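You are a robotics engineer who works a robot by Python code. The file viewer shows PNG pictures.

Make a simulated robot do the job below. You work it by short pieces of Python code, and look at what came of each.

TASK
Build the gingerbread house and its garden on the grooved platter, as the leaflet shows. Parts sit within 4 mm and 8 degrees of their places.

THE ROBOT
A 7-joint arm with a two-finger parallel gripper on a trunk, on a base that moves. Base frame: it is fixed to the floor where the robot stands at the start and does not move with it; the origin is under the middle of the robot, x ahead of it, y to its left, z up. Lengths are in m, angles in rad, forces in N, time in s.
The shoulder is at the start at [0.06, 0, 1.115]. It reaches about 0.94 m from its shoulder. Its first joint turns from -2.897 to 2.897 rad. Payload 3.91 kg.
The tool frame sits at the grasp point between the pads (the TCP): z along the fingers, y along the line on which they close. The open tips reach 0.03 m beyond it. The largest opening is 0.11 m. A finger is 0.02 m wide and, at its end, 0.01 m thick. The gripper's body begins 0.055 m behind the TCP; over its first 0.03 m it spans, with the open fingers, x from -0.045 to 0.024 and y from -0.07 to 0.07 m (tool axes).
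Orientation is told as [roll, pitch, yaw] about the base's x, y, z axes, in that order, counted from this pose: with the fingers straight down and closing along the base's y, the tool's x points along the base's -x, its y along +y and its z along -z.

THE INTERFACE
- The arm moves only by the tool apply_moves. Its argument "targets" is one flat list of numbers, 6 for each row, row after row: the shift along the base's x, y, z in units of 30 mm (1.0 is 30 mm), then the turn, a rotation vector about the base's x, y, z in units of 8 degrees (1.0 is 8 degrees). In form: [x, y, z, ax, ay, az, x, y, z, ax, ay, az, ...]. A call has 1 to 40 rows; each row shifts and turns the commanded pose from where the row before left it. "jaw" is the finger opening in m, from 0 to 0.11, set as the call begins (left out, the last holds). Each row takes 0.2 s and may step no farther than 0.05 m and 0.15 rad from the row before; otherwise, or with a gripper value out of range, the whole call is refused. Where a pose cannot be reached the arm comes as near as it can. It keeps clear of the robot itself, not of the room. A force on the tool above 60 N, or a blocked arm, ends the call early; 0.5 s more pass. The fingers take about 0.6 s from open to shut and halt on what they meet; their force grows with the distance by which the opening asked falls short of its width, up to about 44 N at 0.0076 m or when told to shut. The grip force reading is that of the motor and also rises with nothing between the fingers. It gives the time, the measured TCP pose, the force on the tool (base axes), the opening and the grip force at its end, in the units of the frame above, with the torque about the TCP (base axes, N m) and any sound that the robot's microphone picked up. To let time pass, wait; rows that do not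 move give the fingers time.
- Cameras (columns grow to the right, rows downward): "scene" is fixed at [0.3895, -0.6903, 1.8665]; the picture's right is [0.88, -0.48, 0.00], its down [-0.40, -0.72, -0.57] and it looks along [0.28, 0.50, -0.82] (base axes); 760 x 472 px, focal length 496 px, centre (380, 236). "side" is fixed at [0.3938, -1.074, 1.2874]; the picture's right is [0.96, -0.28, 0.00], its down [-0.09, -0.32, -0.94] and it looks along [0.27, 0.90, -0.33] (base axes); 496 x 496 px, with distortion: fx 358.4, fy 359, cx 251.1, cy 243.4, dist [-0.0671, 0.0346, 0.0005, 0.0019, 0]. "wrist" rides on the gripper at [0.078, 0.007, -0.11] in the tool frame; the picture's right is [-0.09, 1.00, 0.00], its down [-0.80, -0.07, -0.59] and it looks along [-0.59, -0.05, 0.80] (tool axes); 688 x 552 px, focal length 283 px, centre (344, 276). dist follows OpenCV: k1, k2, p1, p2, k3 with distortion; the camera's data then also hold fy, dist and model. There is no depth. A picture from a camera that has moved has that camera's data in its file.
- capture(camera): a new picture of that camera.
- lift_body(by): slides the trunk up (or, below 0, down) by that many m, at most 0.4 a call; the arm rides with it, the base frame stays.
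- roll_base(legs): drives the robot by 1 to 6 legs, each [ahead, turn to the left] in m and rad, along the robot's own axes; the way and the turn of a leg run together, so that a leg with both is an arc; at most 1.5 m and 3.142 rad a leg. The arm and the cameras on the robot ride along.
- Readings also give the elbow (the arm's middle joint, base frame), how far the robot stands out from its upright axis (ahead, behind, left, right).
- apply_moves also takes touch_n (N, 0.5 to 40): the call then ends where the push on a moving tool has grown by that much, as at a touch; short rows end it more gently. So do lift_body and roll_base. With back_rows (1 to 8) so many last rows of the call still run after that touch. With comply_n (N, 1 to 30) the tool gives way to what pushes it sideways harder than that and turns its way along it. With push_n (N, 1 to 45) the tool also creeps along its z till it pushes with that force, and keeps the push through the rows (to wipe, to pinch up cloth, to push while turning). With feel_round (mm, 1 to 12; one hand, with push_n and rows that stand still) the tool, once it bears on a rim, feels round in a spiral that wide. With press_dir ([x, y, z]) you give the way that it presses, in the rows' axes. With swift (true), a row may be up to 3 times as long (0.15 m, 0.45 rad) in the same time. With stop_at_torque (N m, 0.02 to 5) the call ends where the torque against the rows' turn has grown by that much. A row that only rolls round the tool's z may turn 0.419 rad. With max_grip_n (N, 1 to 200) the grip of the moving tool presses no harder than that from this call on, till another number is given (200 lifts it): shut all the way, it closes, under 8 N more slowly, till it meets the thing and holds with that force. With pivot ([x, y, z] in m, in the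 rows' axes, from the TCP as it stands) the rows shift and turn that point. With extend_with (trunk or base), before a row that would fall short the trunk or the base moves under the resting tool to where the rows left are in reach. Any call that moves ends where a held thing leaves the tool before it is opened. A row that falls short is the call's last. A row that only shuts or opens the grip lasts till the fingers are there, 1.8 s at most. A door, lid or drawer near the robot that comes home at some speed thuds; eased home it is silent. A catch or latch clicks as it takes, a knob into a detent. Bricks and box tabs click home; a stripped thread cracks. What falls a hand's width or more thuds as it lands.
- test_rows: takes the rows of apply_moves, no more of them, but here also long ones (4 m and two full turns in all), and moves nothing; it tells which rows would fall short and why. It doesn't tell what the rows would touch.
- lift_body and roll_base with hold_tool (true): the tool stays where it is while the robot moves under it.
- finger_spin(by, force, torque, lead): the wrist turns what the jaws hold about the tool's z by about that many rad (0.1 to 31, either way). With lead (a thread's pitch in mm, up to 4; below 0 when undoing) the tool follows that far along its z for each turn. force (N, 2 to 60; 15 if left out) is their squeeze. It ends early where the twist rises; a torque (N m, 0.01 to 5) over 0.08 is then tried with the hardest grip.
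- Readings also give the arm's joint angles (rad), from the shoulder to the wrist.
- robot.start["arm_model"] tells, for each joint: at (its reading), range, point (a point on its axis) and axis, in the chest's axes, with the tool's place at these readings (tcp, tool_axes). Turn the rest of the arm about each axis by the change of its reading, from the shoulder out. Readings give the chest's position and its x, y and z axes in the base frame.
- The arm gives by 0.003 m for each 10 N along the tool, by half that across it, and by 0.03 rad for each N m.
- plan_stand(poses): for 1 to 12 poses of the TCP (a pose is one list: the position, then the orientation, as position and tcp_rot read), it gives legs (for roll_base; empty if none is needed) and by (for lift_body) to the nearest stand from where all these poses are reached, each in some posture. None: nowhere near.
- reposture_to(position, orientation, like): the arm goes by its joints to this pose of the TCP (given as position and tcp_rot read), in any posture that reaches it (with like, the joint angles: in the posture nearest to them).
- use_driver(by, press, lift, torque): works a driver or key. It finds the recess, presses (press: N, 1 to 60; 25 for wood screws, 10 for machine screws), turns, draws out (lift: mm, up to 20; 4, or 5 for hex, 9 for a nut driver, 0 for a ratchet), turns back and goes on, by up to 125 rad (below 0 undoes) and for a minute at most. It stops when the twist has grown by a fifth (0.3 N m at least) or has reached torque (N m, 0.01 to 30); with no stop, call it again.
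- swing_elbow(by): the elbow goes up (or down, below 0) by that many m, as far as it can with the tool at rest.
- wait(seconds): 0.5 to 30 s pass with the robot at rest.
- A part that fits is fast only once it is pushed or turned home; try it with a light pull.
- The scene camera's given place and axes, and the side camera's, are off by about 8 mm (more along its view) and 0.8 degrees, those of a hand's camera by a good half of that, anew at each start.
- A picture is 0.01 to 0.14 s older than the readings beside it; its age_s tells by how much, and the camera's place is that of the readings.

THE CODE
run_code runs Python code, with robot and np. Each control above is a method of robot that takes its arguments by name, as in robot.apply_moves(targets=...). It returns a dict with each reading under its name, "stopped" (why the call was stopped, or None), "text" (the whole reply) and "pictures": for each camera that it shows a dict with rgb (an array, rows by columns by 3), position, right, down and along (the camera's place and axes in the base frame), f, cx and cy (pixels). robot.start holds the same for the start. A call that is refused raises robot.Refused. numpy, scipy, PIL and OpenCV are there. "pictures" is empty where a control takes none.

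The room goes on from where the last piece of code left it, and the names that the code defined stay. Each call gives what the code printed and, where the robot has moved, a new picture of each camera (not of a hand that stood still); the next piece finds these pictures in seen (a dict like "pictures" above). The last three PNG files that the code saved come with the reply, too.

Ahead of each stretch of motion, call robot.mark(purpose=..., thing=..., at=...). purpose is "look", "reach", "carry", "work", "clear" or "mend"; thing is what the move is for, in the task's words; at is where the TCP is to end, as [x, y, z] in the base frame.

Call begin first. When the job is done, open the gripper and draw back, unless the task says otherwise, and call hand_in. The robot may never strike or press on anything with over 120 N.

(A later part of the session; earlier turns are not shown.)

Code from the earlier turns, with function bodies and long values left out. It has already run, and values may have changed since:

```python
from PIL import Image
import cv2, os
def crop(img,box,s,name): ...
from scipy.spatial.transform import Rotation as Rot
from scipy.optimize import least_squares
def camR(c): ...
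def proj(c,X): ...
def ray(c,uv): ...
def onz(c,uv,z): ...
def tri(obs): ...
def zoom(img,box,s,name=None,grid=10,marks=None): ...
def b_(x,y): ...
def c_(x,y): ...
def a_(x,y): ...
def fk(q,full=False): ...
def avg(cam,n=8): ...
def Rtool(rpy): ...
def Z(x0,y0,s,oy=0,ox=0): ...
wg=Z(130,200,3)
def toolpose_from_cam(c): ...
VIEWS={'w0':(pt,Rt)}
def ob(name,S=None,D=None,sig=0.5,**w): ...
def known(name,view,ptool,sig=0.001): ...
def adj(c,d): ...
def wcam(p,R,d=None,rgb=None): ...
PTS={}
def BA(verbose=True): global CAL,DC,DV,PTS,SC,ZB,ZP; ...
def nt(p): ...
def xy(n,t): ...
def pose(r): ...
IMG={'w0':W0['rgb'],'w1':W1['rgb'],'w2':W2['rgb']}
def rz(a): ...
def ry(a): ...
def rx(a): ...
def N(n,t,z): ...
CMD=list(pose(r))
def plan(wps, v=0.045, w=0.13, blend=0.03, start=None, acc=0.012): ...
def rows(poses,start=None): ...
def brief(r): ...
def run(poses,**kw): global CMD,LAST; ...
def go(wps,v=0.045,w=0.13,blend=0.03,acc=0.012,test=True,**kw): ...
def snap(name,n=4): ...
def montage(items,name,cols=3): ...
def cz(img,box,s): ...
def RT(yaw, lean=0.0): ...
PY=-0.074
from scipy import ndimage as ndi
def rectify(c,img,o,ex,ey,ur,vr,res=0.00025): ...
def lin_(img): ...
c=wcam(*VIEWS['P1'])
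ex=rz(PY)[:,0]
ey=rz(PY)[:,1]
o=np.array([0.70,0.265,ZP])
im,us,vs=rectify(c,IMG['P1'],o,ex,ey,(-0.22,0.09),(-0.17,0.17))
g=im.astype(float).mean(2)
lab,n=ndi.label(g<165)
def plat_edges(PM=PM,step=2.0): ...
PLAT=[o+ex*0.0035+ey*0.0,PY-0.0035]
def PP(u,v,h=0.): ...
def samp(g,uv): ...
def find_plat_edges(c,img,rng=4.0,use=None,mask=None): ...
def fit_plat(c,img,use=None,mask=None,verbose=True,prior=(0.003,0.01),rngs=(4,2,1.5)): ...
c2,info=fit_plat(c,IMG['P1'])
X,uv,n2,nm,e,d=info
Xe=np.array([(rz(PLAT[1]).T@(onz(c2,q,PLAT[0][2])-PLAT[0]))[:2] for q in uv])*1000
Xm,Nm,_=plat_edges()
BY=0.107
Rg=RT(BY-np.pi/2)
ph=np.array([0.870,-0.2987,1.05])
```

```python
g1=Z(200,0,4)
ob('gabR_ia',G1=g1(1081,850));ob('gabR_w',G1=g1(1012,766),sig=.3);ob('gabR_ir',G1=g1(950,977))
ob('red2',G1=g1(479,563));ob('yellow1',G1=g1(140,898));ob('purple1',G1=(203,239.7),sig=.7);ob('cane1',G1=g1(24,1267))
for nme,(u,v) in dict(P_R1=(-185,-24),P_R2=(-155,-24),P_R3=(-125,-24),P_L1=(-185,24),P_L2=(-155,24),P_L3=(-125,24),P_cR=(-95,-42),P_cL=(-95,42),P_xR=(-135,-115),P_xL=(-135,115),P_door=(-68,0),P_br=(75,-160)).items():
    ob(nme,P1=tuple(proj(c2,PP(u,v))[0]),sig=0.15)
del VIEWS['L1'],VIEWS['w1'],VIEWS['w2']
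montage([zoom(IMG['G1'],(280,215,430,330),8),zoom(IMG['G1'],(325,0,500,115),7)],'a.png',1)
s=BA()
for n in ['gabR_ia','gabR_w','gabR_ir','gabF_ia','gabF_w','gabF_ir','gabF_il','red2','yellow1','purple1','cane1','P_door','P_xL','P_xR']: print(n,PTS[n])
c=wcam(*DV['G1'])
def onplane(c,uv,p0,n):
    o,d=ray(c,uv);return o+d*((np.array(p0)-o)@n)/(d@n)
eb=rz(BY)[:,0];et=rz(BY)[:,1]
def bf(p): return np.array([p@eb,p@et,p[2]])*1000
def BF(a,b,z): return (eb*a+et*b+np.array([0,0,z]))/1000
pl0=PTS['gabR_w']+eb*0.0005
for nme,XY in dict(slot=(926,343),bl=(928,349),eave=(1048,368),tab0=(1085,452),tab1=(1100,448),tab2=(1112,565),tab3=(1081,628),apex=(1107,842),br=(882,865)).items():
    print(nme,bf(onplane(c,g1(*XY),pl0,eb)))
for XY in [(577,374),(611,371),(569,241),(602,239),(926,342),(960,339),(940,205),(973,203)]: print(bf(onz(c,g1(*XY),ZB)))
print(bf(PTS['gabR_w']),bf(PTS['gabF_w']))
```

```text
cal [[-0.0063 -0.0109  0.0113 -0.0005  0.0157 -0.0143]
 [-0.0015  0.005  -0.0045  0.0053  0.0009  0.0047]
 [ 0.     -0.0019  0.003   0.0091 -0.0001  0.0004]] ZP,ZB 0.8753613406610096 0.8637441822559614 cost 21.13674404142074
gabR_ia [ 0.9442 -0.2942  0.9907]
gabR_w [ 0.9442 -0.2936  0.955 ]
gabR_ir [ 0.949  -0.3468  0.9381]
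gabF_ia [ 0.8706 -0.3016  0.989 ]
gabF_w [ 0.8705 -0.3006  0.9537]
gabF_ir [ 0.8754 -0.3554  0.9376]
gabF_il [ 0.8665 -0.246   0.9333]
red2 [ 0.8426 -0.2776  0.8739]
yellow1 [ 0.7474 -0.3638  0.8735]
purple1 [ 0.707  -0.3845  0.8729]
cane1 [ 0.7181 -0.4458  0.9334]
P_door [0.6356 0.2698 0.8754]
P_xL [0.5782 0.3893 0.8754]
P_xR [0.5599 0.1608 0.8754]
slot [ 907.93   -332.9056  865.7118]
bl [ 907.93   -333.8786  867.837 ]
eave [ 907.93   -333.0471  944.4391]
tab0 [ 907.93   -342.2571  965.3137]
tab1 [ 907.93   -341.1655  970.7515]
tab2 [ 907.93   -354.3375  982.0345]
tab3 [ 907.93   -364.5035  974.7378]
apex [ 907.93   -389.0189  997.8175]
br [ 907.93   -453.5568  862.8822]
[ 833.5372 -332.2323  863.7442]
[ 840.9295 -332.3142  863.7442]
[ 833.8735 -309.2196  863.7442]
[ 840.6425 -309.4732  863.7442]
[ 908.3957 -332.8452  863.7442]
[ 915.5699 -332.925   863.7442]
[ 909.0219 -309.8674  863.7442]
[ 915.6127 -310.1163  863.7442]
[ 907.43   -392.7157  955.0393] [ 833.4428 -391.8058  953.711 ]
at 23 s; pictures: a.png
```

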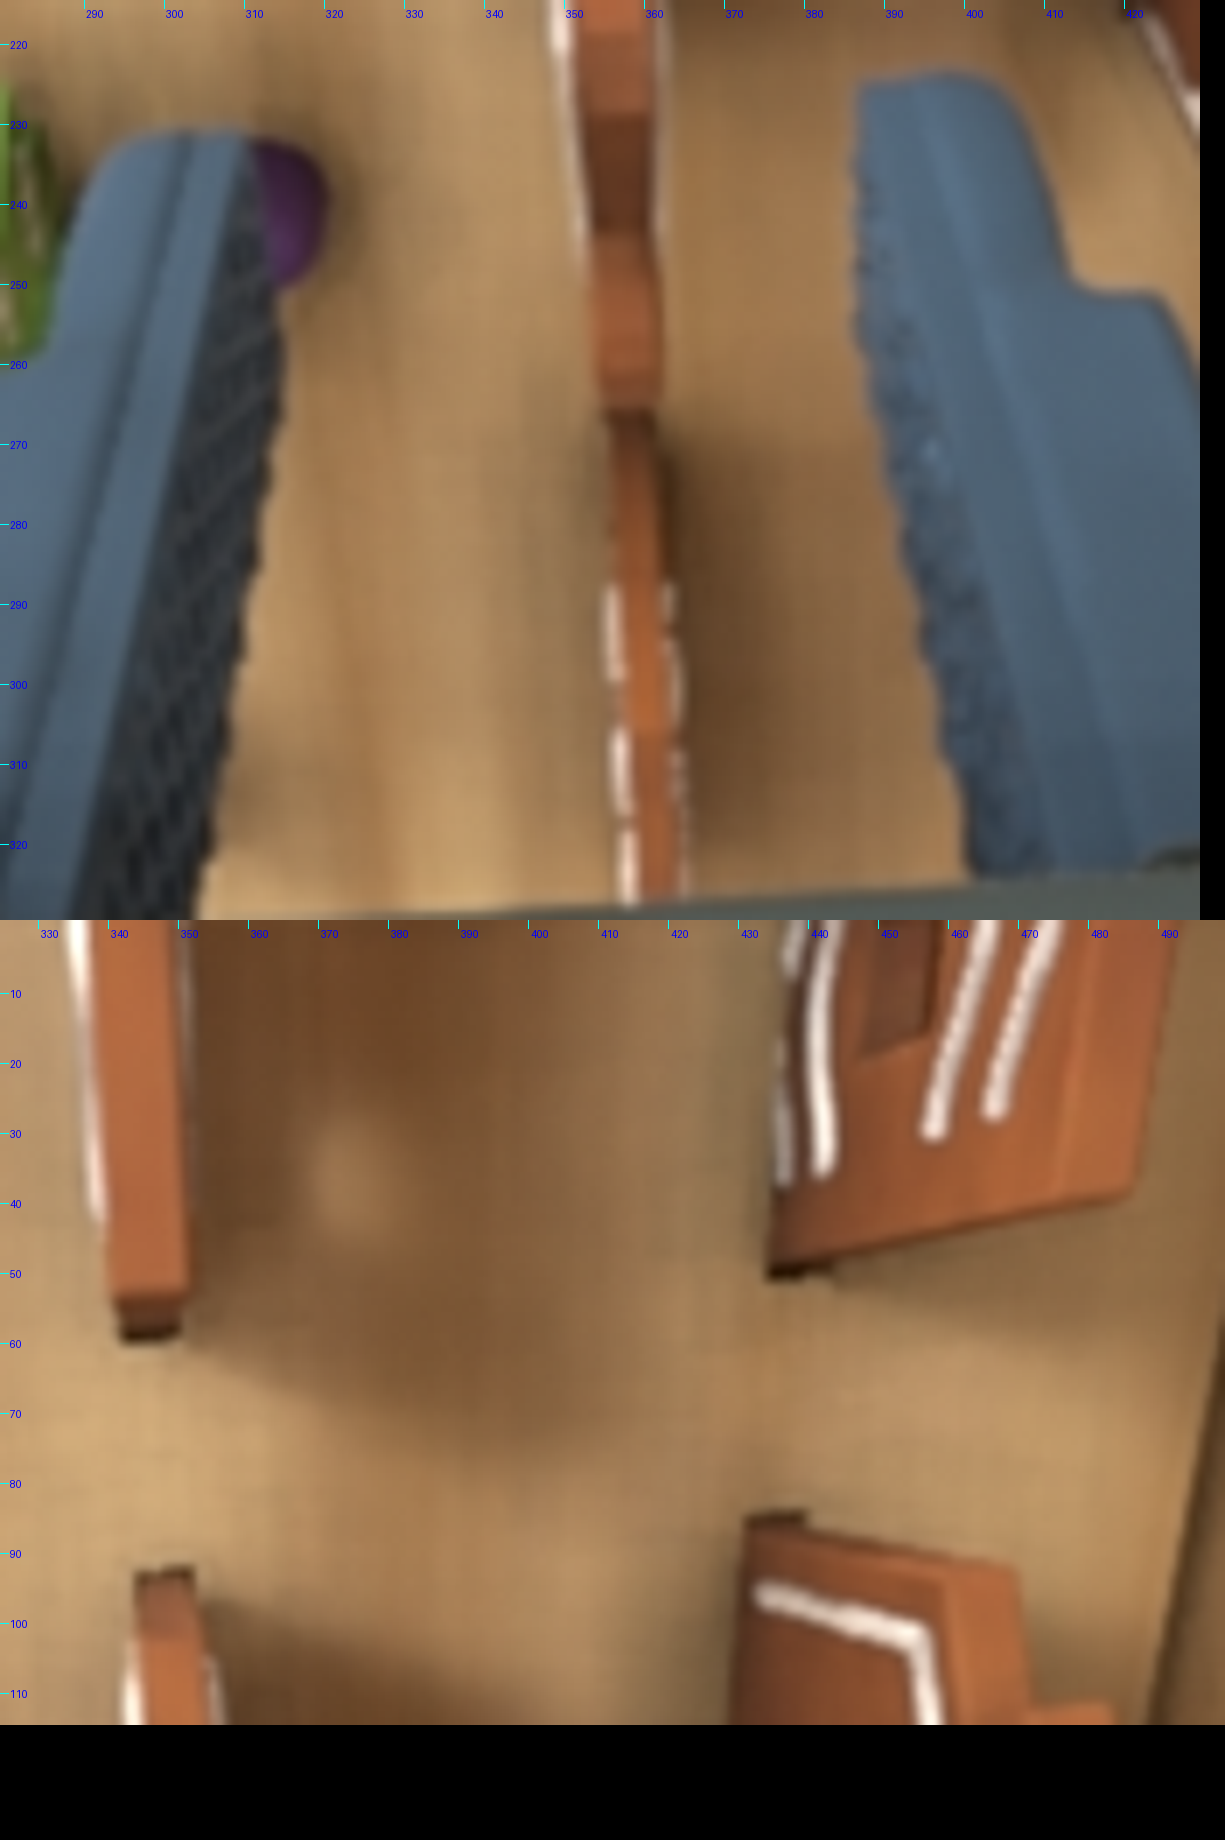

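```python
known('h1','G1',[-0.01,-0.02,0.03]);known('h2','G1',[0.01,-0.02,0.03]);known('h3','G1',[-0.01,0.02,0.03]);known('h4','G1',[0.01,0.02,0.03])
ob('h1',G1=(314.8,259),sig=1);ob('h2',G1=(310,231),sig=1);ob('h3',G1=(386.4,254),sig=1);ob('h4',G1=(386.5,225),sig=1)
s=BA()
c0=wcam(np.zeros(3),np.eye(3))
print(proj(c0,[[x,y,0.03] for y in(-.02,.02) for x in(-.01,.01)]),proj(c0,[[x,y,0.03] for y in(-.055,.055) for x in(-.01,.01)]),sep='\n')
print(wg(381,191),wg(355,108),wg(959,152),wg(973,61))
c=wcam(*DV['G1'])
for XY,z in [((594,373),ZB),((626,876),0.997),((611,630),0.982),((633,1040),0.982),((597,410),0.94),((586,240),ZB),((585,213),0.952),((575,5),0.952),((647,1300),0.94)]: print(bf(onz(c,g1(*XY),z)))
print(bf(DV['G1'][0]),bf(CMD[0]))
```

```text
cal [[-0.0064 -0.0108  0.0114 -0.0007  0.0156 -0.0145]
 [-0.0016  0.0049 -0.0045  0.0052  0.0009  0.0045]
 [ 0.     -0.0017  0.0032  0.0092 -0.0002  0.0007]] ZP,ZB 0.8752140892299061 0.8635950832556528 cost 22.736373667894334
[[316.4521 260.2735]
 [310.9913 229.2193]
 [385.8832 255.3313]
 [385.8279 223.3981]]
[[257.3148 264.483 ]
 [247.3836 234.167 ]
 [448.3158 250.8872]
 [453.2665 218.1524]]
(256.5, 263.1666666666667) (247.83333333333331, 235.5) (449.1666666666667, 250.16666666666666) (453.8333333333333, 219.83333333333334)
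[ 837.4036 -332.3981  863.5951]
[ 837.0645 -388.8614  997.    ]
[ 837.2459 -357.0494  982.    ]
[ 836.3905 -428.1577  982.    ]
[ 837.3753 -333.0303  940.    ]
[ 837.5421 -309.3896  863.5951]
[ 837.4637 -308.144   952.    ]
[ 837.9115 -286.7968  952.    ]
[ 835.2663 -539.1024  940.    ]
[ 832.5489 -393.1721 1048.5144] [ 833.1245 -389.9042 1050.    ]
at 23 s; pictures: none, as the robot has not moved
```

```python
tg=BF(837.1,-392.3,995)
BY=0.099;eb=rz(BY)[:,0];et=rz(BY)[:,1]
print(bf(tg))
def corr(p,R,meas):
    # commanded pose that brings the measured pose to (p,R)
    return CMD[0]+(p-meas[0]),R@meas[1].T@CMD[1]
Rg=RT(BY-np.pi/2)
pc,Rc=corr(tg,Rg,DV['G1'])
r=go([(pc+[0,0,0.035],Rc),(pc,Rc)],v=0.02,acc=0.008,blend=0.01,jaw=0.024)
print(bf(pose(r)[0]))
snap('G2',4);zoom(IMG['G2'],(280,60,430,335),5,'a.png')
```

```text
[ 840.2116 -385.5907  995.    ]
t 24.8 p [ 0.8747 -0.2992  0.9962] rpy [-0.001, -0.004, -1.476] F [1.1, 0.5, -0.3] T [0.0, -0.02, 0.02] w 0.0236 0.1 err [ 0.2681 -1.8531 -0.2856] [ 0.0009 -0.0014 -0.0008] q [0.319, 0.871, 0.086, 1.19, -0.079, 1.086, 1.405] stop None
[ 840.8446 -384.1889  996.2   ]
at 25 s; pictures: scene, wrist, side, a.png
```

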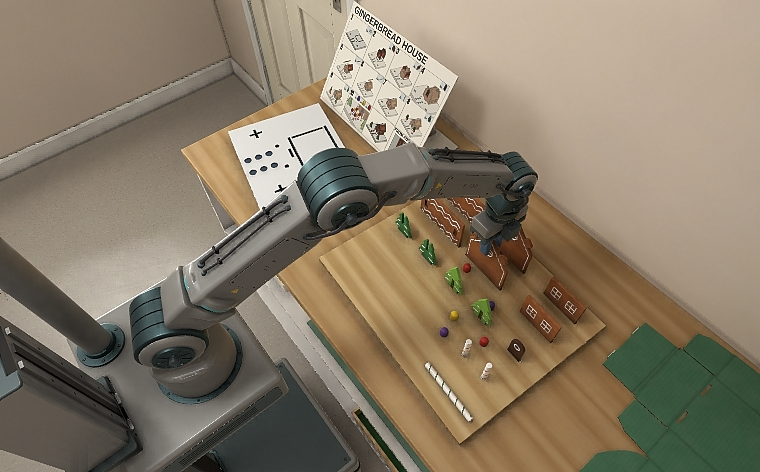

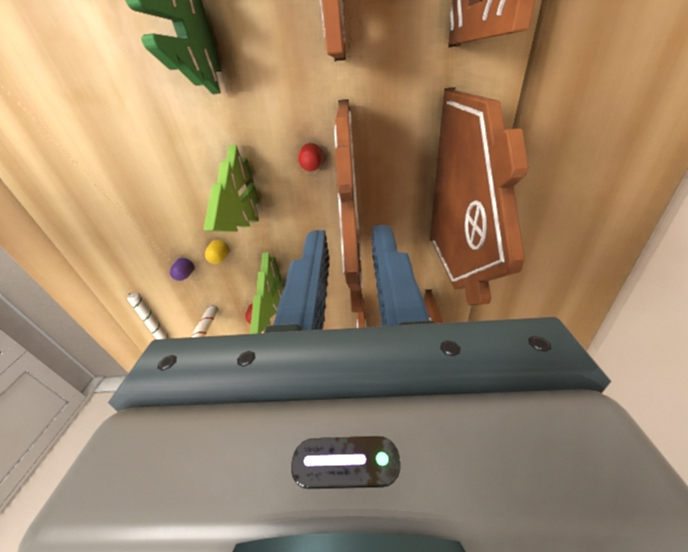

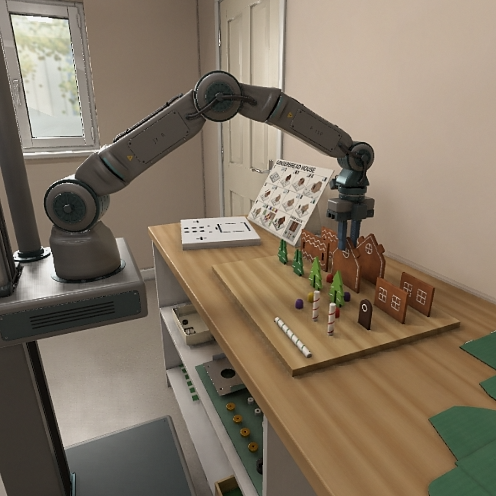

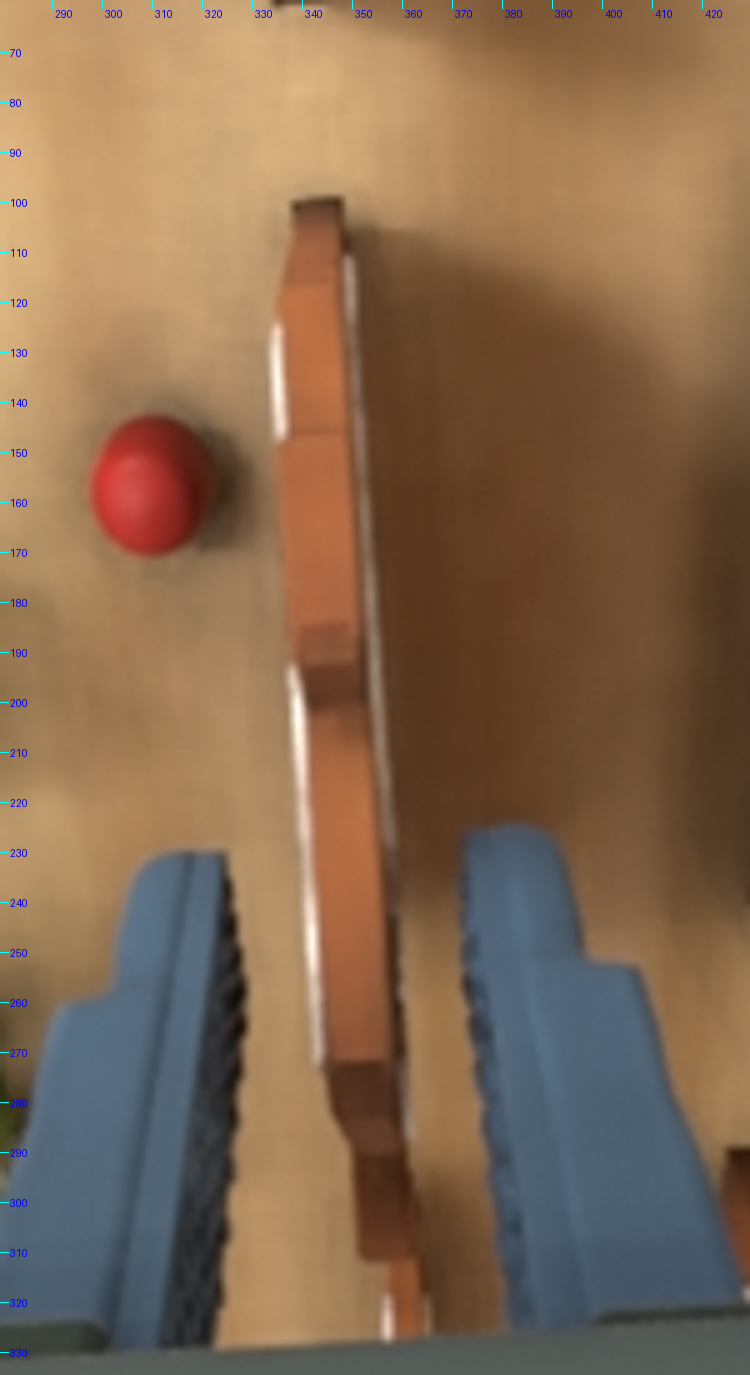

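```python
c0=wcam(np.zeros(3),np.eye(3))
for uv,z in [((343,99.3),0.1322),((342.1,116),0.053),((343,146),0.026),((345,184.5),0.0135),((350.7,271.7),-0.001),((355.5,311),0.0135)]: print(onz(c0,uv,z)*1000)
g2=Z(280,60,5)
ob('red2',G2=g2(152,486))
zoom(IMG['G2'],(420,80,540,310),5,'a.png')
```

```text
[ 59.6036   0.7584 132.2   ]
[58.8303  1.047  53.    ]
[50.6555  1.0224 26.    ]
[37.9663  0.847  13.5   ]
[ 2.4199  0.4457 -1.    ]
[-36.2933   0.5082  13.5   ]
at 25 s; pictures: a.png
```

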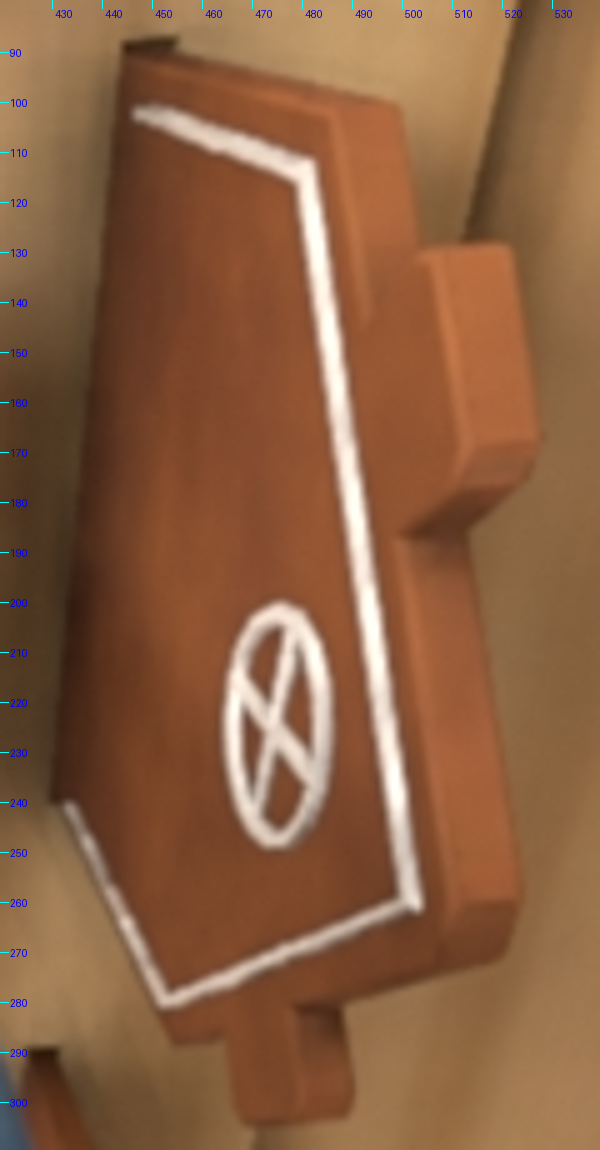

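```python
def grip(f=25,shift=None,n=1):
    p=CMD[0]+(0 if shift is None else shift)
    return run([(p,CMD[1])]*n,jaw=0.0,max_grip_n=f)
r=grip(25,CMD[1][:,1]*0.0006,n=5)
snap('G3',3)
if 0.002<r['width']<0.009:
    robot.mark(purpose="carry",thing="first gable wall",at=list(PP(55,0,131)))
    r=robot.lift_body(by=0.04);LAST=r;CMD[0]=CMD[0]+[0,0,0.04];brief(r)
    snap('G4',3)
    montage([zoom(IMG[k],(290,80,410,335),5) for k in('G3','G4')],'a.png',2)
```

```text
t 26.8 p [ 0.874  -0.3008  0.9968] rpy [-0.002, -0.004, -1.474] F [0.3, 0.2, 0.0] T [0.02, 0.03, 0.03] w 0.0065 28.6 err [-1.0292 -3.5104  0.3159] [ 0.0008 -0.0004  0.0012] q [0.319, 0.873, 0.084, 1.182, -0.079, 1.091, 1.403] stop None
   ['mean force: [-0.12, -0.33, 0.19]']
t 27.9 p [ 0.8753 -0.3002  1.0367] rpy [-0.002, -0.006, -1.476] F [0.0, 0.7, -1.3] T [0.02, -0.01, -0.01] w 0.0065 28.5 err [ 0.2708 -2.9104  0.2159] [-0.0012 -0.0006 -0.0008] q [0.328, 0.873, 0.101, 1.182, -0.093, 1.093, 1.412] stop None
at 28 s; pictures: scene, wrist, side, a.png
```

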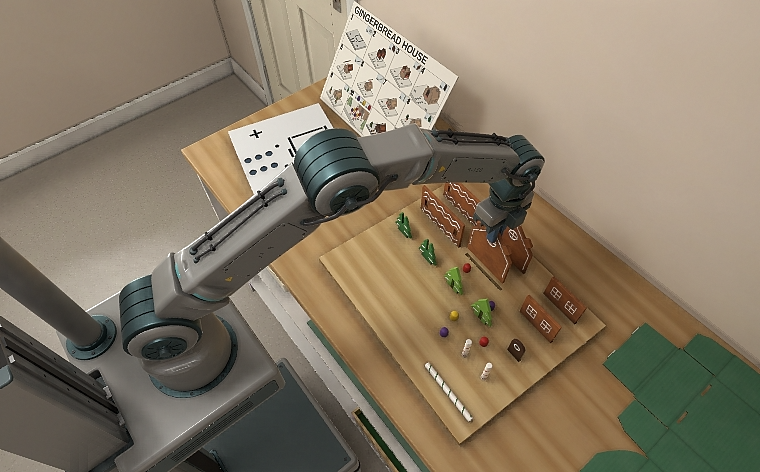

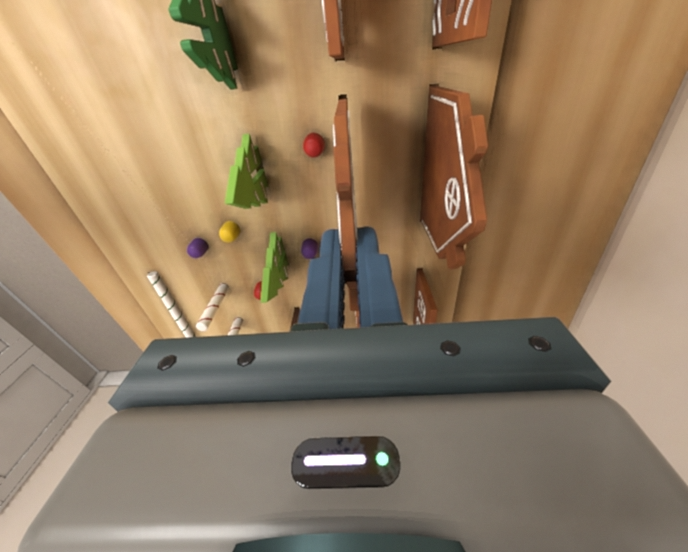

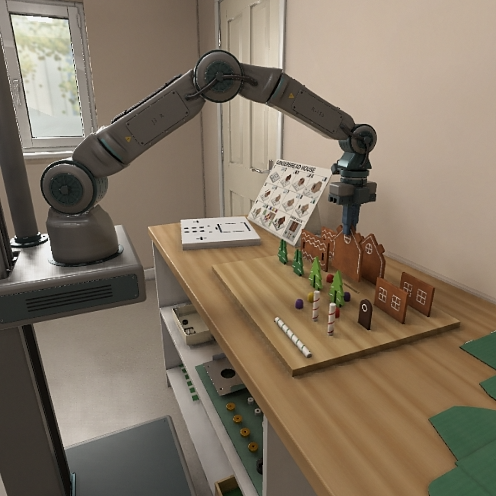

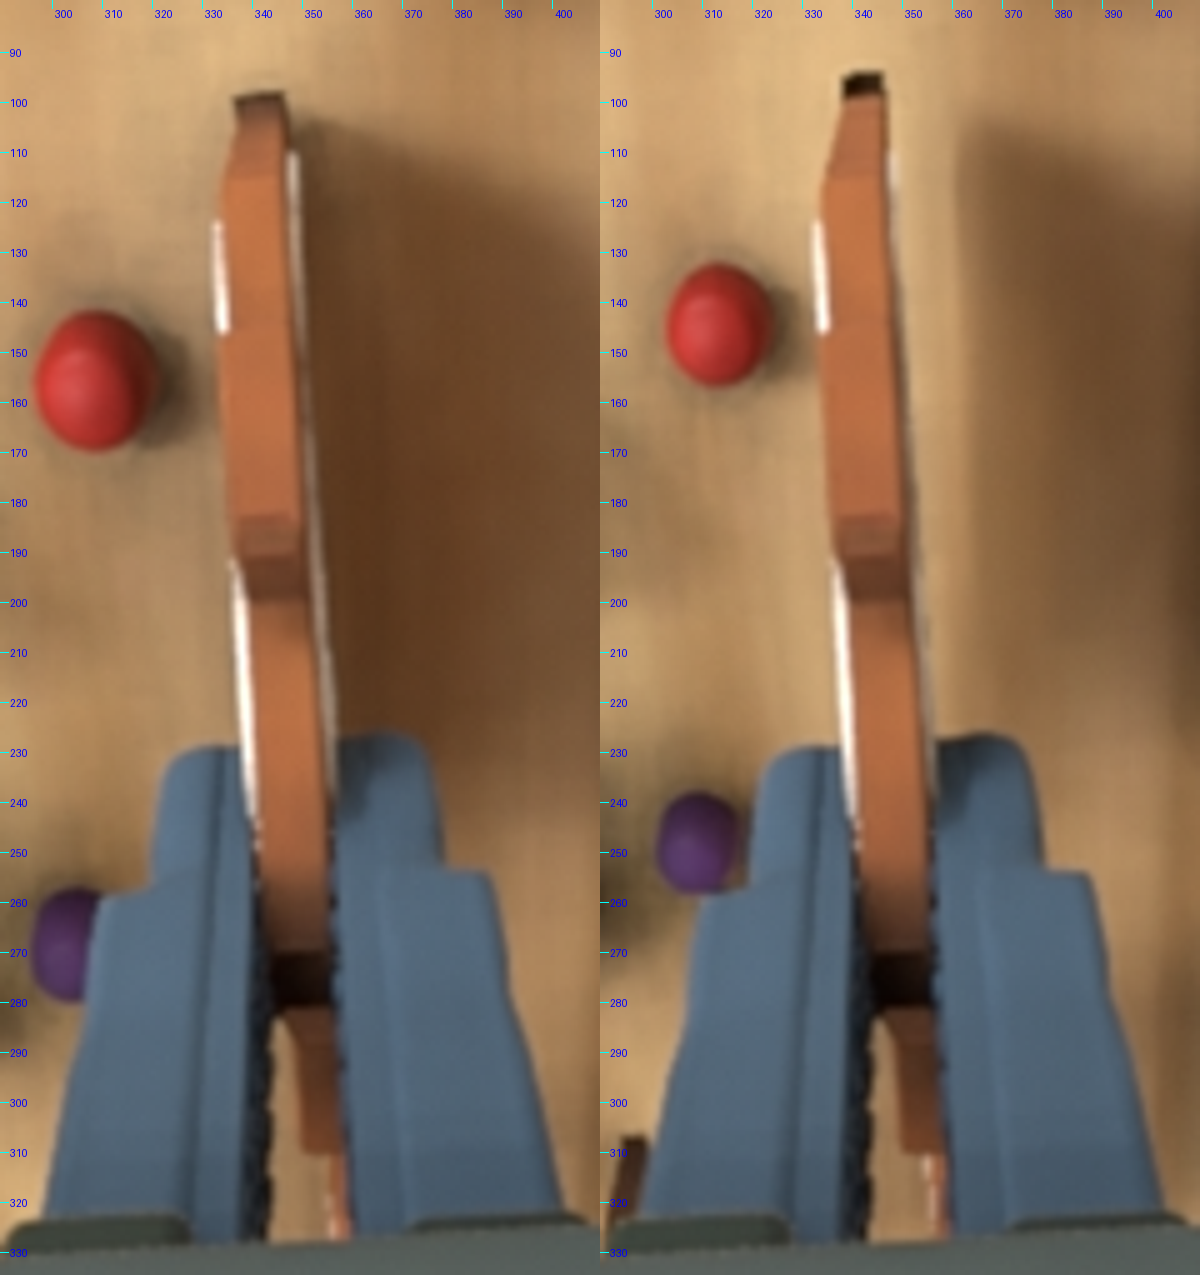

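```python
ob('red2',G4=(300+ (718-652)/5,80+326/5-.5),sig=.7)
Sx=avg('scene',4);Dx=avg('side',4)
p,R=pose(LAST)
def T(p,R,X): return p+np.atleast_2d(X)/1000@R.T
mk=T(p,R,[[x,-3,z] for x in(58.8,-60.4) for z in(133,143,53)])
montage([zoom(Sx['rgb'],(455,215,525,300),10,marks=proj(SC,mk)),zoom(Dx['rgb'],(315,215,385,300),10,marks=proj(DC,mk))],'a.png',2)
```

```text
at 28 s; pictures: a.png
```

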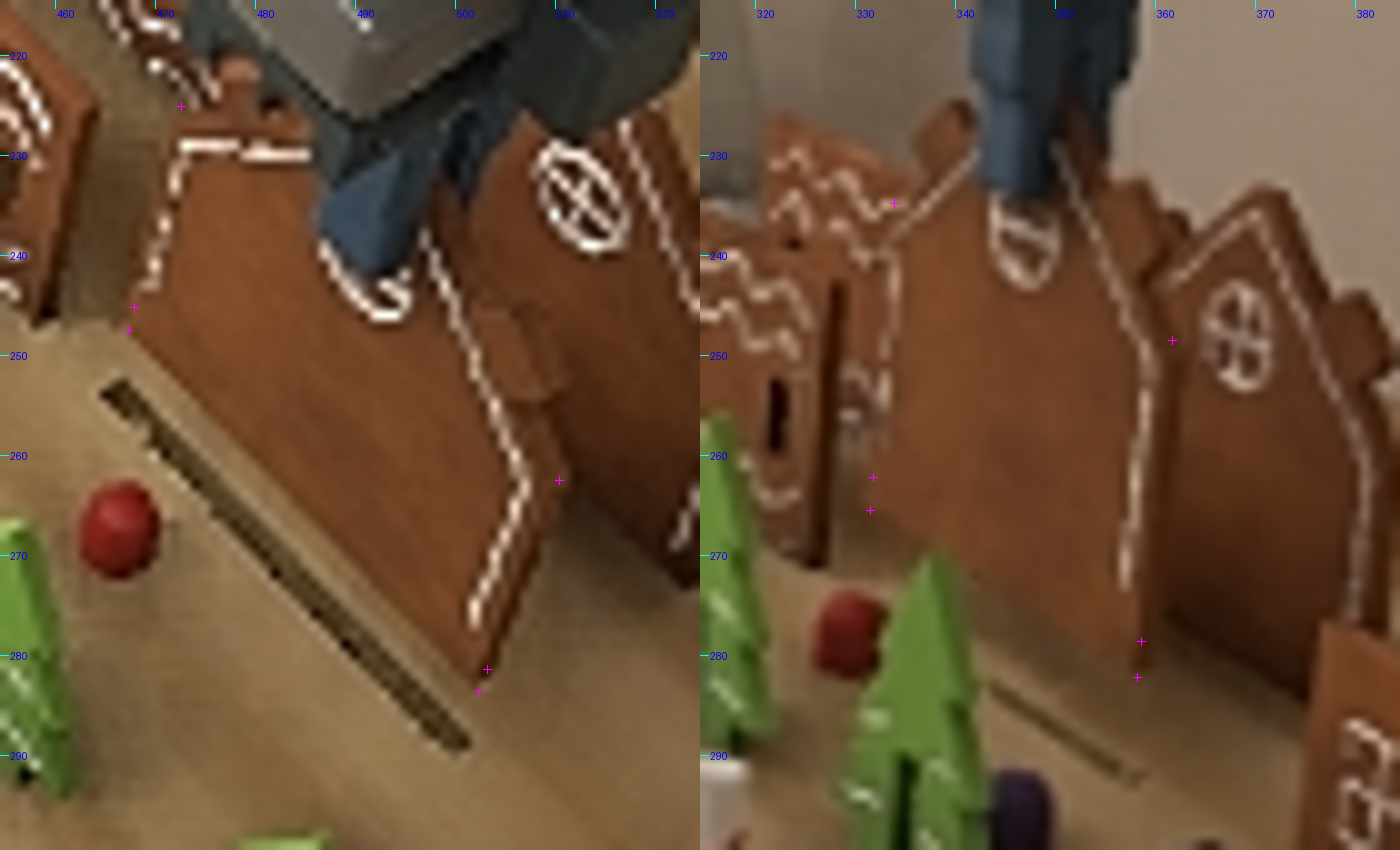

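```python
PMOD=dict(P_R1=(-185,-24),P_R2=(-155,-24),P_R3=(-125,-24),P_L1=(-185,24),P_L2=(-155,24),P_L3=(-125,24),P_cR=(-95,-42),P_cL=(-95,42),P_xR=(-135,-115),P_xL=(-135,115),P_door=(-68,0))
f=lambda x:np.concatenate([(x[:3]+rz(x[3])@np.array([u,v,0])/1000-PTS[k]) for k,(u,v) in PMOD.items()])
s=least_squares(f,np.r_[PLAT[0],PLAT[1]]);PLAT=[s.x[:3],s.x[3]];print(PLAT,np.abs(s.fun).max())
OFF=np.array([0.0,-0.0025,0.0])  # measured minus commanded
Rp=RT(PLAT[1]-np.pi/2)
pt_=PP(55,0.7,153)
ROFF=np.eye(3)
r=go([(CMD[0]+[-0.005,0,0.085],CMD[1]),(np.array([0.775,0.02,1.125]),RT(-1.57)),(pt_-OFF+[0,-0.005,0.035],Rp),(pt_-OFF,Rp)],v=0.04,blend=[0.03,0.1,0.02])
snap('G5',6);zoom(IMG['G5'],(200,40,420,335),5,'a.png')
c=wcam(*VIEWS['G5']);c5,info=fit_plat(c,IMG['G5'],use=['gF','wL','wR','door','cL','cR','L1','L2','L3','R1','R2','R3','xL'])
```

```text
[array([0.7038, 0.2643, 0.8752]), np.float64(-0.08013572830470454)] 0.0004885074940943479
t 32.3 p [0.7583 0.259  1.0285] rpy [-0.004, -0.001, -1.644] F [-1.3, 1.0, -0.3] T [-0.02, -0.04, 0.02] w 0.0065 27.8 err [-0.3836 -4.1272  0.2842] [-0.0007  0.0041  0.0069] q [-0.562, 1.145, 0.091, 0.661, -0.084, 1.34, 2.419] stop None
platter fit n 599 mad px 0.128 dpos mm [ 0.491  -0.5155  1.9079] drot [ 0.0017  0.0006 -0.001 ] bias -0.27 ['L1', 'L2', 'L3', 'R1', 'R2', 'R3', 'cL', 'cR', 'door', 'gF', 'wL', 'wR', 'xL']
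at 32 s; pictures: scene, wrist, side, a.png
```

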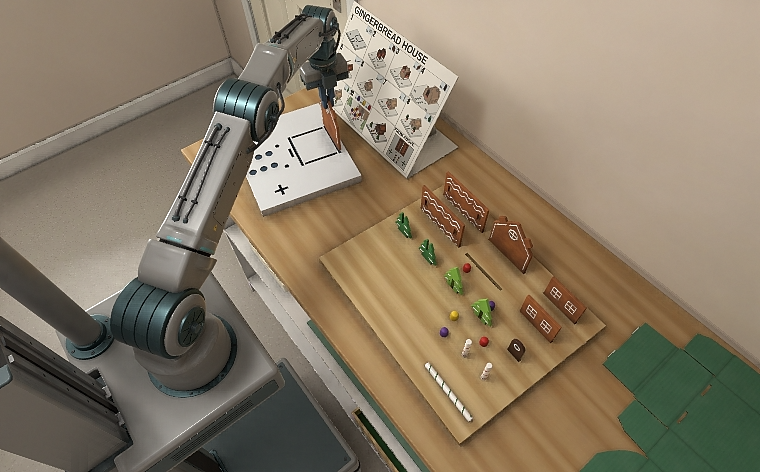

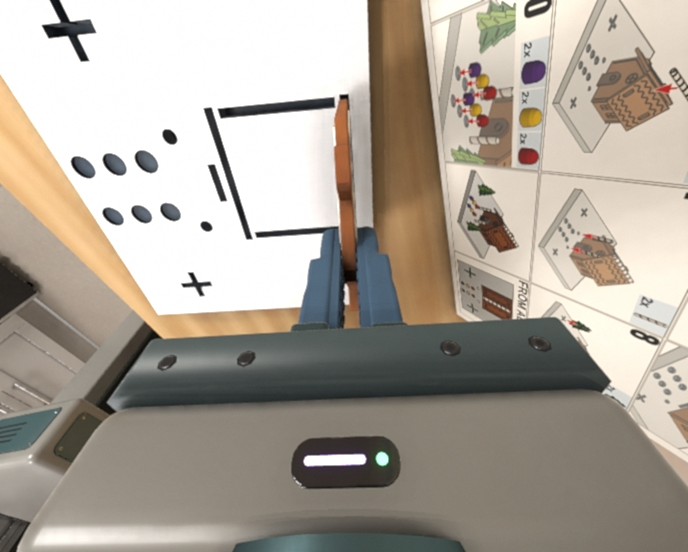

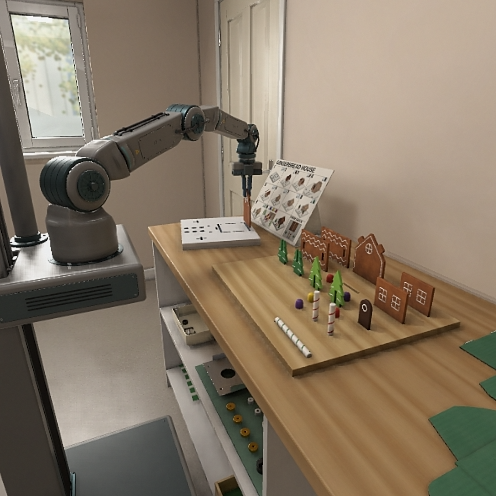

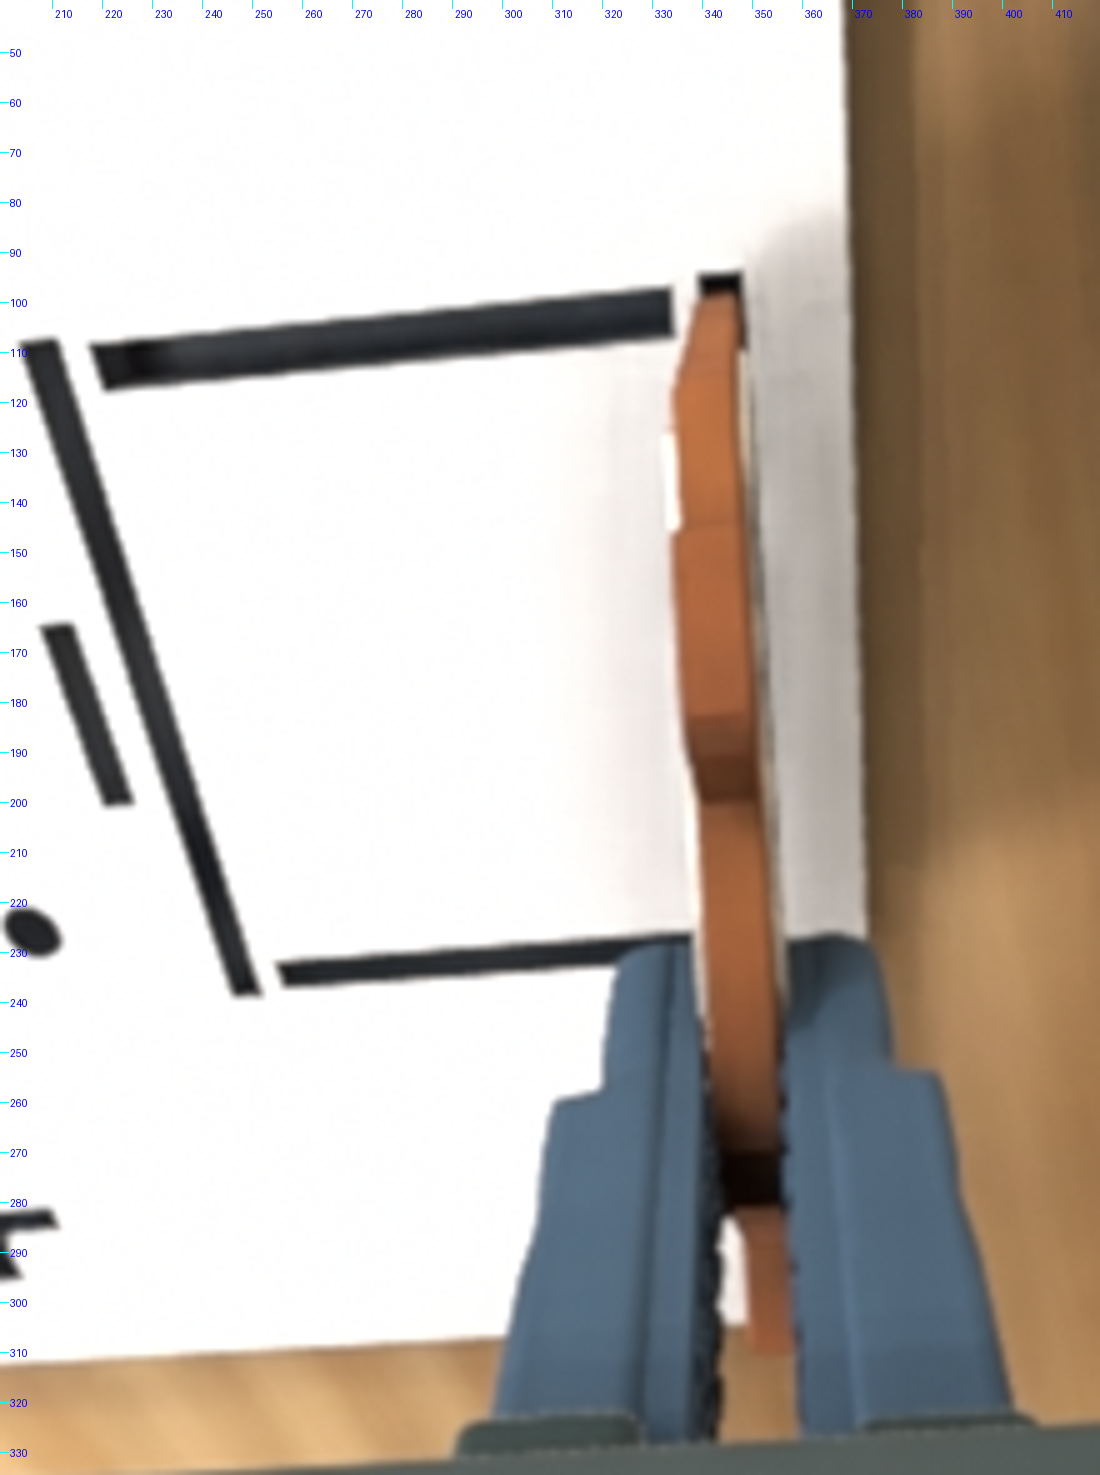

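```python
def tool_from_cam(c):
    c0=wcam(np.zeros(3),np.eye(3));R=camR(c).T@camR(c0);return np.array(c['position'])-R@c0['position'],R
def pf(X): return (np.atleast_2d(X)-PLAT[0])@rz(PLAT[1])*1000
def edge1(img,p0,p1,ch=None):
    # subpixel strongest edge between two pixel points
    p0=np.array(p0,float);p1=np.array(p1,float);L=np.linalg.norm(p1-p0);ts=np.arange(0,L,0.1);d=(p1-p0)/L;nn=np.array([-d[1],d[0]])
    uv=p0+ts[:,None]*d
    pr=np.stack([np.mean([samp(img[...,k].astype(float),uv+o*nn) for o in(-.7,0,.7)],0) for k in range(3)],1)
    g=np.linalg.norm(ndi.gaussian_filter1d(pr,5,axis=0,order=1,mode='nearest'),axis=1);k=np.argmax(g)
    w=g[max(k-10,0):k+11];w=np.maximum(w-0.5*w.max(),0);t=(ts[max(k-10,0):k+11]*w).sum()/w.sum()
    return p0+t*d
c0=wcam(np.zeros(3),np.eye(3))
I=IMG['G5'];I4=IMG['G4']
print(edge1(I,(343,96),(343,102)),edge1(I4,(342.5,96),(342.5,102)))
for y,z in[(101,128),(108,85),(117,53),(160,20),(175,15),(220,22),(295,18),(305,14)]:
    xs=[]
    for II in (I,I4):
        xc=342+ (y-100)*0.012 if y<200 else (346.5 if y<250 else 353.5)
        a=edge1(II,(xc-11,y),(xc-2,y));b=edge1(II,(xc+1,y),(xc+9,y))
        xs+=[a[0],b[0],*(onz(c0,a,z/1000)[:2]*1000),onz(c0,b,z/1000)[1]*1000]
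    print(y,np.round(xs,2))
print(onz(c0,(342.9,98.6),0.142)*1000,onz(c0,(341,114.6),0.053)*1000)
p5,R5=tool_from_cam(c5)
print('tool in platter',pf(p5),Rot.from_matrix(R5@Rp.T).as_rotvec())
print(pf(T(p5,R5,[[58.8,0,142],[-60.2,0,142]])))
print(proj(c5,[PP(51.5,60.2),PP(58.5,60.2)]),edge1(I,(335.5,96),(342,96)),edge1(I,(344,96),(352,96)),edge1(I,(343.5,90),(343.5,96)))
```

```text
[343.      98.4856] [342.5     98.5921]
101 [334.01 348.62  59.48  -5.61   4.71 337.7  347.27  59.24  -3.     3.75]
108 [336.78 349.14  59.3   -2.45   4.77 336.1  347.42  59.34  -2.85   3.76]
117 [334.25 347.3   58.74  -2.88   3.58 333.8  347.36  58.76  -3.1    3.61]
160 [334.27 349.71  46.69  -3.04   3.55 333.9  350.86  46.7   -3.19   4.04]
175 [335.03 349.03  41.86  -3.07   2.85 334.75 349.05  41.87  -3.19   2.86]
220 [339.87 353.97  17.78  -3.5    3.45 340.05 353.93  17.77  -3.41   3.43]
295 [344.04 357.62 -27.39  -5.44   2.39 344.2  357.63 -27.39  -5.34   2.39]
305 [344.27 357.99 -31.52  -5.64   2.22 344.23 359.83 -31.52  -5.67   3.28]
[ 59.2859   0.5544 142.    ] [59.483   0.5616 53.    ]
tool in platter [[ 55.1213  -1.2434 155.0647]] [0.001  0.0047 0.0059]
[[ 54.0999  57.6476  13.1061]
 [ 54.8065 -61.3503  13.0256]]
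[[338.9101  94.3628]
 [347.8475  93.4868]] [339.1798  96.    ] [347.915  96.   ] [343.5     94.1961]
at 32 s; pictures: none, as the robot has not moved
```

```python
def line(p0,p1,R,step):
    n=max(1,int(np.ceil(np.linalg.norm(p1-p0)/step)));return [(p0+(p1-p0)*(k+1)/n,R) for k in range(n)]
def resync(r):
    global CMD
    CMD=[pose(r)[0],pose(r)[1]]
pc,Rc=corr(PP(54.65,0.05,150),Rp,(p5,R5))
ps=line(CMD[0],pc,Rc,0.003)+[(pc,Rc)]+line(pc,pc-[0,0,0.023],Rc,0.002)
r=run(ps,touch_n=4)
snap('G6',4);zoom(IMG['G6'],(300,70,400,170),8,'a.png')
c6,info=fit_plat(wcam(*VIEWS['G6']),IMG['G6'],use=['gF','wL','wR','door','cL','cR','L1','L2','L3','R1','R2','R3','xL'])
p6,R6=tool_from_cam(c6);print('tool in platter',pf(p6),Rot.from_matrix(R6@Rp.T).as_rotvec(),pf(T(p6,R6,[[59.3,.5,142],[-59.4,.4,142]])))
```

```text
t 35.8 p [0.7585 0.2604 1.0004] rpy [0.003, -0.004, -1.651] F [-0.6, -0.9, 1.6] T [0.03, 0.09, 0.02] w 0.0065 28.5 err [ 0.1826 -4.0541  0.2489] [-0.0032  0.002   0.0059] q [-0.569, 1.178, 0.082, 0.674, -0.084, 1.292, 2.431] stop None
platter fit n 589 mad px 0.134 dpos mm [0.6429 0.3461 1.7094] drot [ 0.0015  0.0009 -0.0019] bias -0.3 ['L1', 'L2', 'L3', 'R1', 'R2', 'R3', 'cL', 'cR', 'door', 'gF', 'wL', 'wR', 'xL']
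tool in platter [[ 55.1891   1.0181 126.7851]] [-0.0027 -0.0018 -0.002 ] [[ 56.0873  59.9526 -15.365 ]
 [ 55.7523 -58.7466 -15.0612]]
at 36 s; pictures: scene, wrist, side, a.png
```

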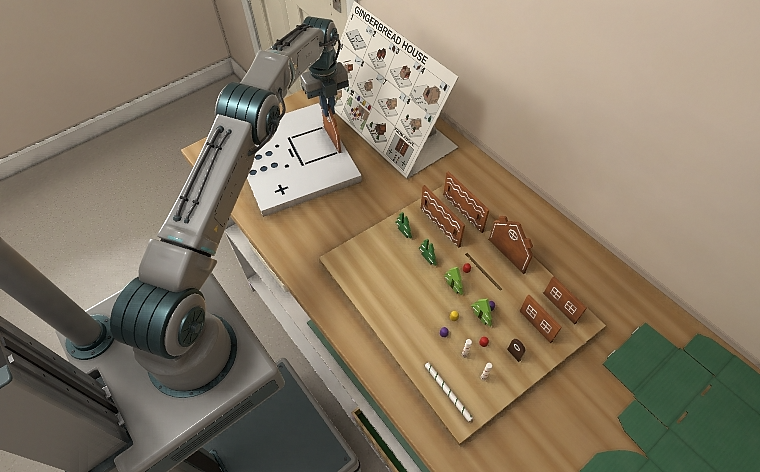

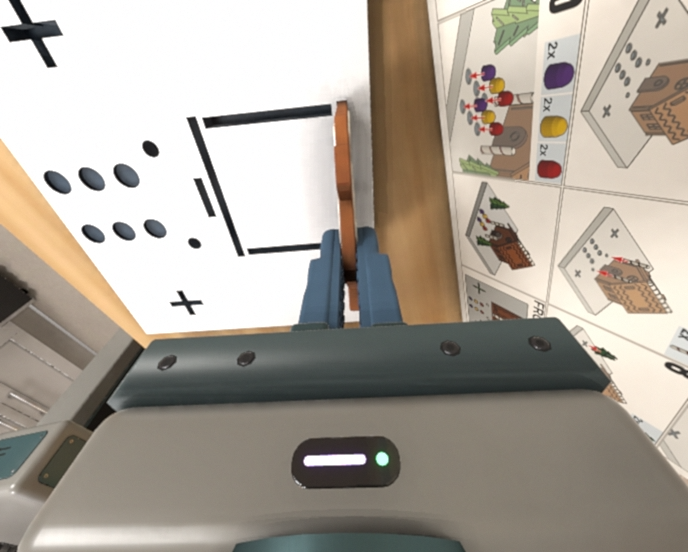

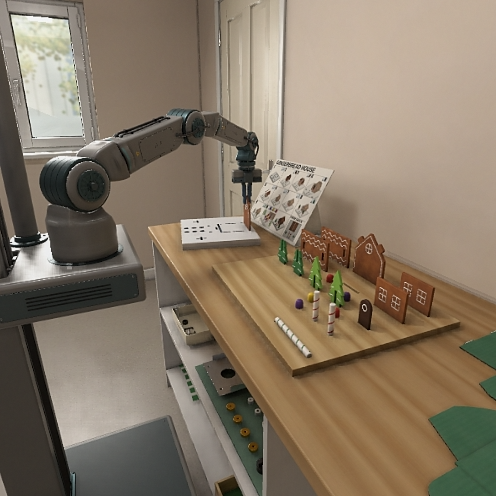

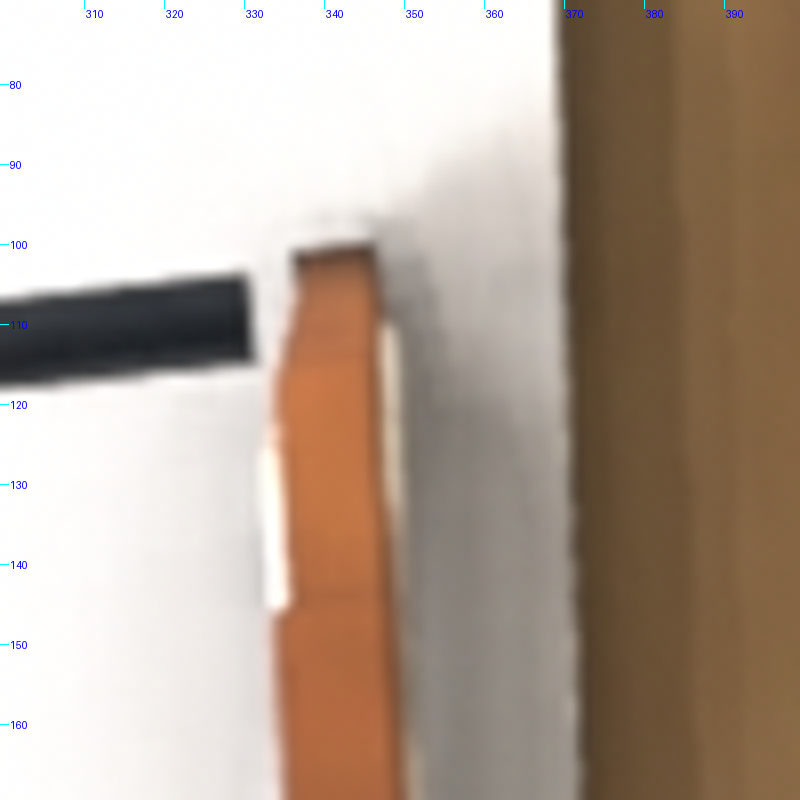

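```python
r=run(line(CMD[0],CMD[0]-[0,0,0.008],CMD[1],0.001),touch_n=4)
snap('G7',4)
c7,info=fit_plat(wcam(*VIEWS['G7']),IMG['G7'],use=['gF','wL','wR','door','cL','cR','L1','L2','L3','R1','R2','R3','xL'])
p7,R7=tool_from_cam(c7);print('tool in platter',pf(p7),Rot.from_matrix(R7@Rp.T).as_rotvec(),pf(T(p7,R7,[[59.3,.5,142],[-59.4,.4,142]])))
```

```text
t 37.0 p [0.7571 0.2607 0.9994] rpy [0.008, -0.003, -1.651] F [-0.1, 0.1, 0.7] T [0.03, -0.06, 0.04] w 0.0065 28.8 err [0. 0. 0.] [0. 0. 0.] q [-0.571, 1.173, 0.08, 0.684, -0.086, 1.285, 2.435] stop stopped in row 4: the force on the tool changed by as much as was asked; the commanded pose now lies on the row's line, as far along as the tool got
   ["stopped in row 4: the force on the tool changed by as much as was asked; the commanded pose now lies on the row's line, as far along as the tool got"]
platter fit n 589 mad px 0.145 dpos mm [1.5318 0.342  2.6535] drot [ 0.0007  0.0035 -0.0021] bias -0.25 ['L1', 'L2', 'L3', 'R1', 'R2', 'R3', 'cL', 'cR', 'door', 'gF', 'wL', 'wR', 'xL']
tool in platter [[ 54.3793   1.1597 126.8224]] [-0.003  -0.0043 -0.0021] [[ 55.6424  60.0856 -15.3286]
 [ 55.2916 -58.6136 -15.0185]]
at 37 s; pictures: scene, wrist, side
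```

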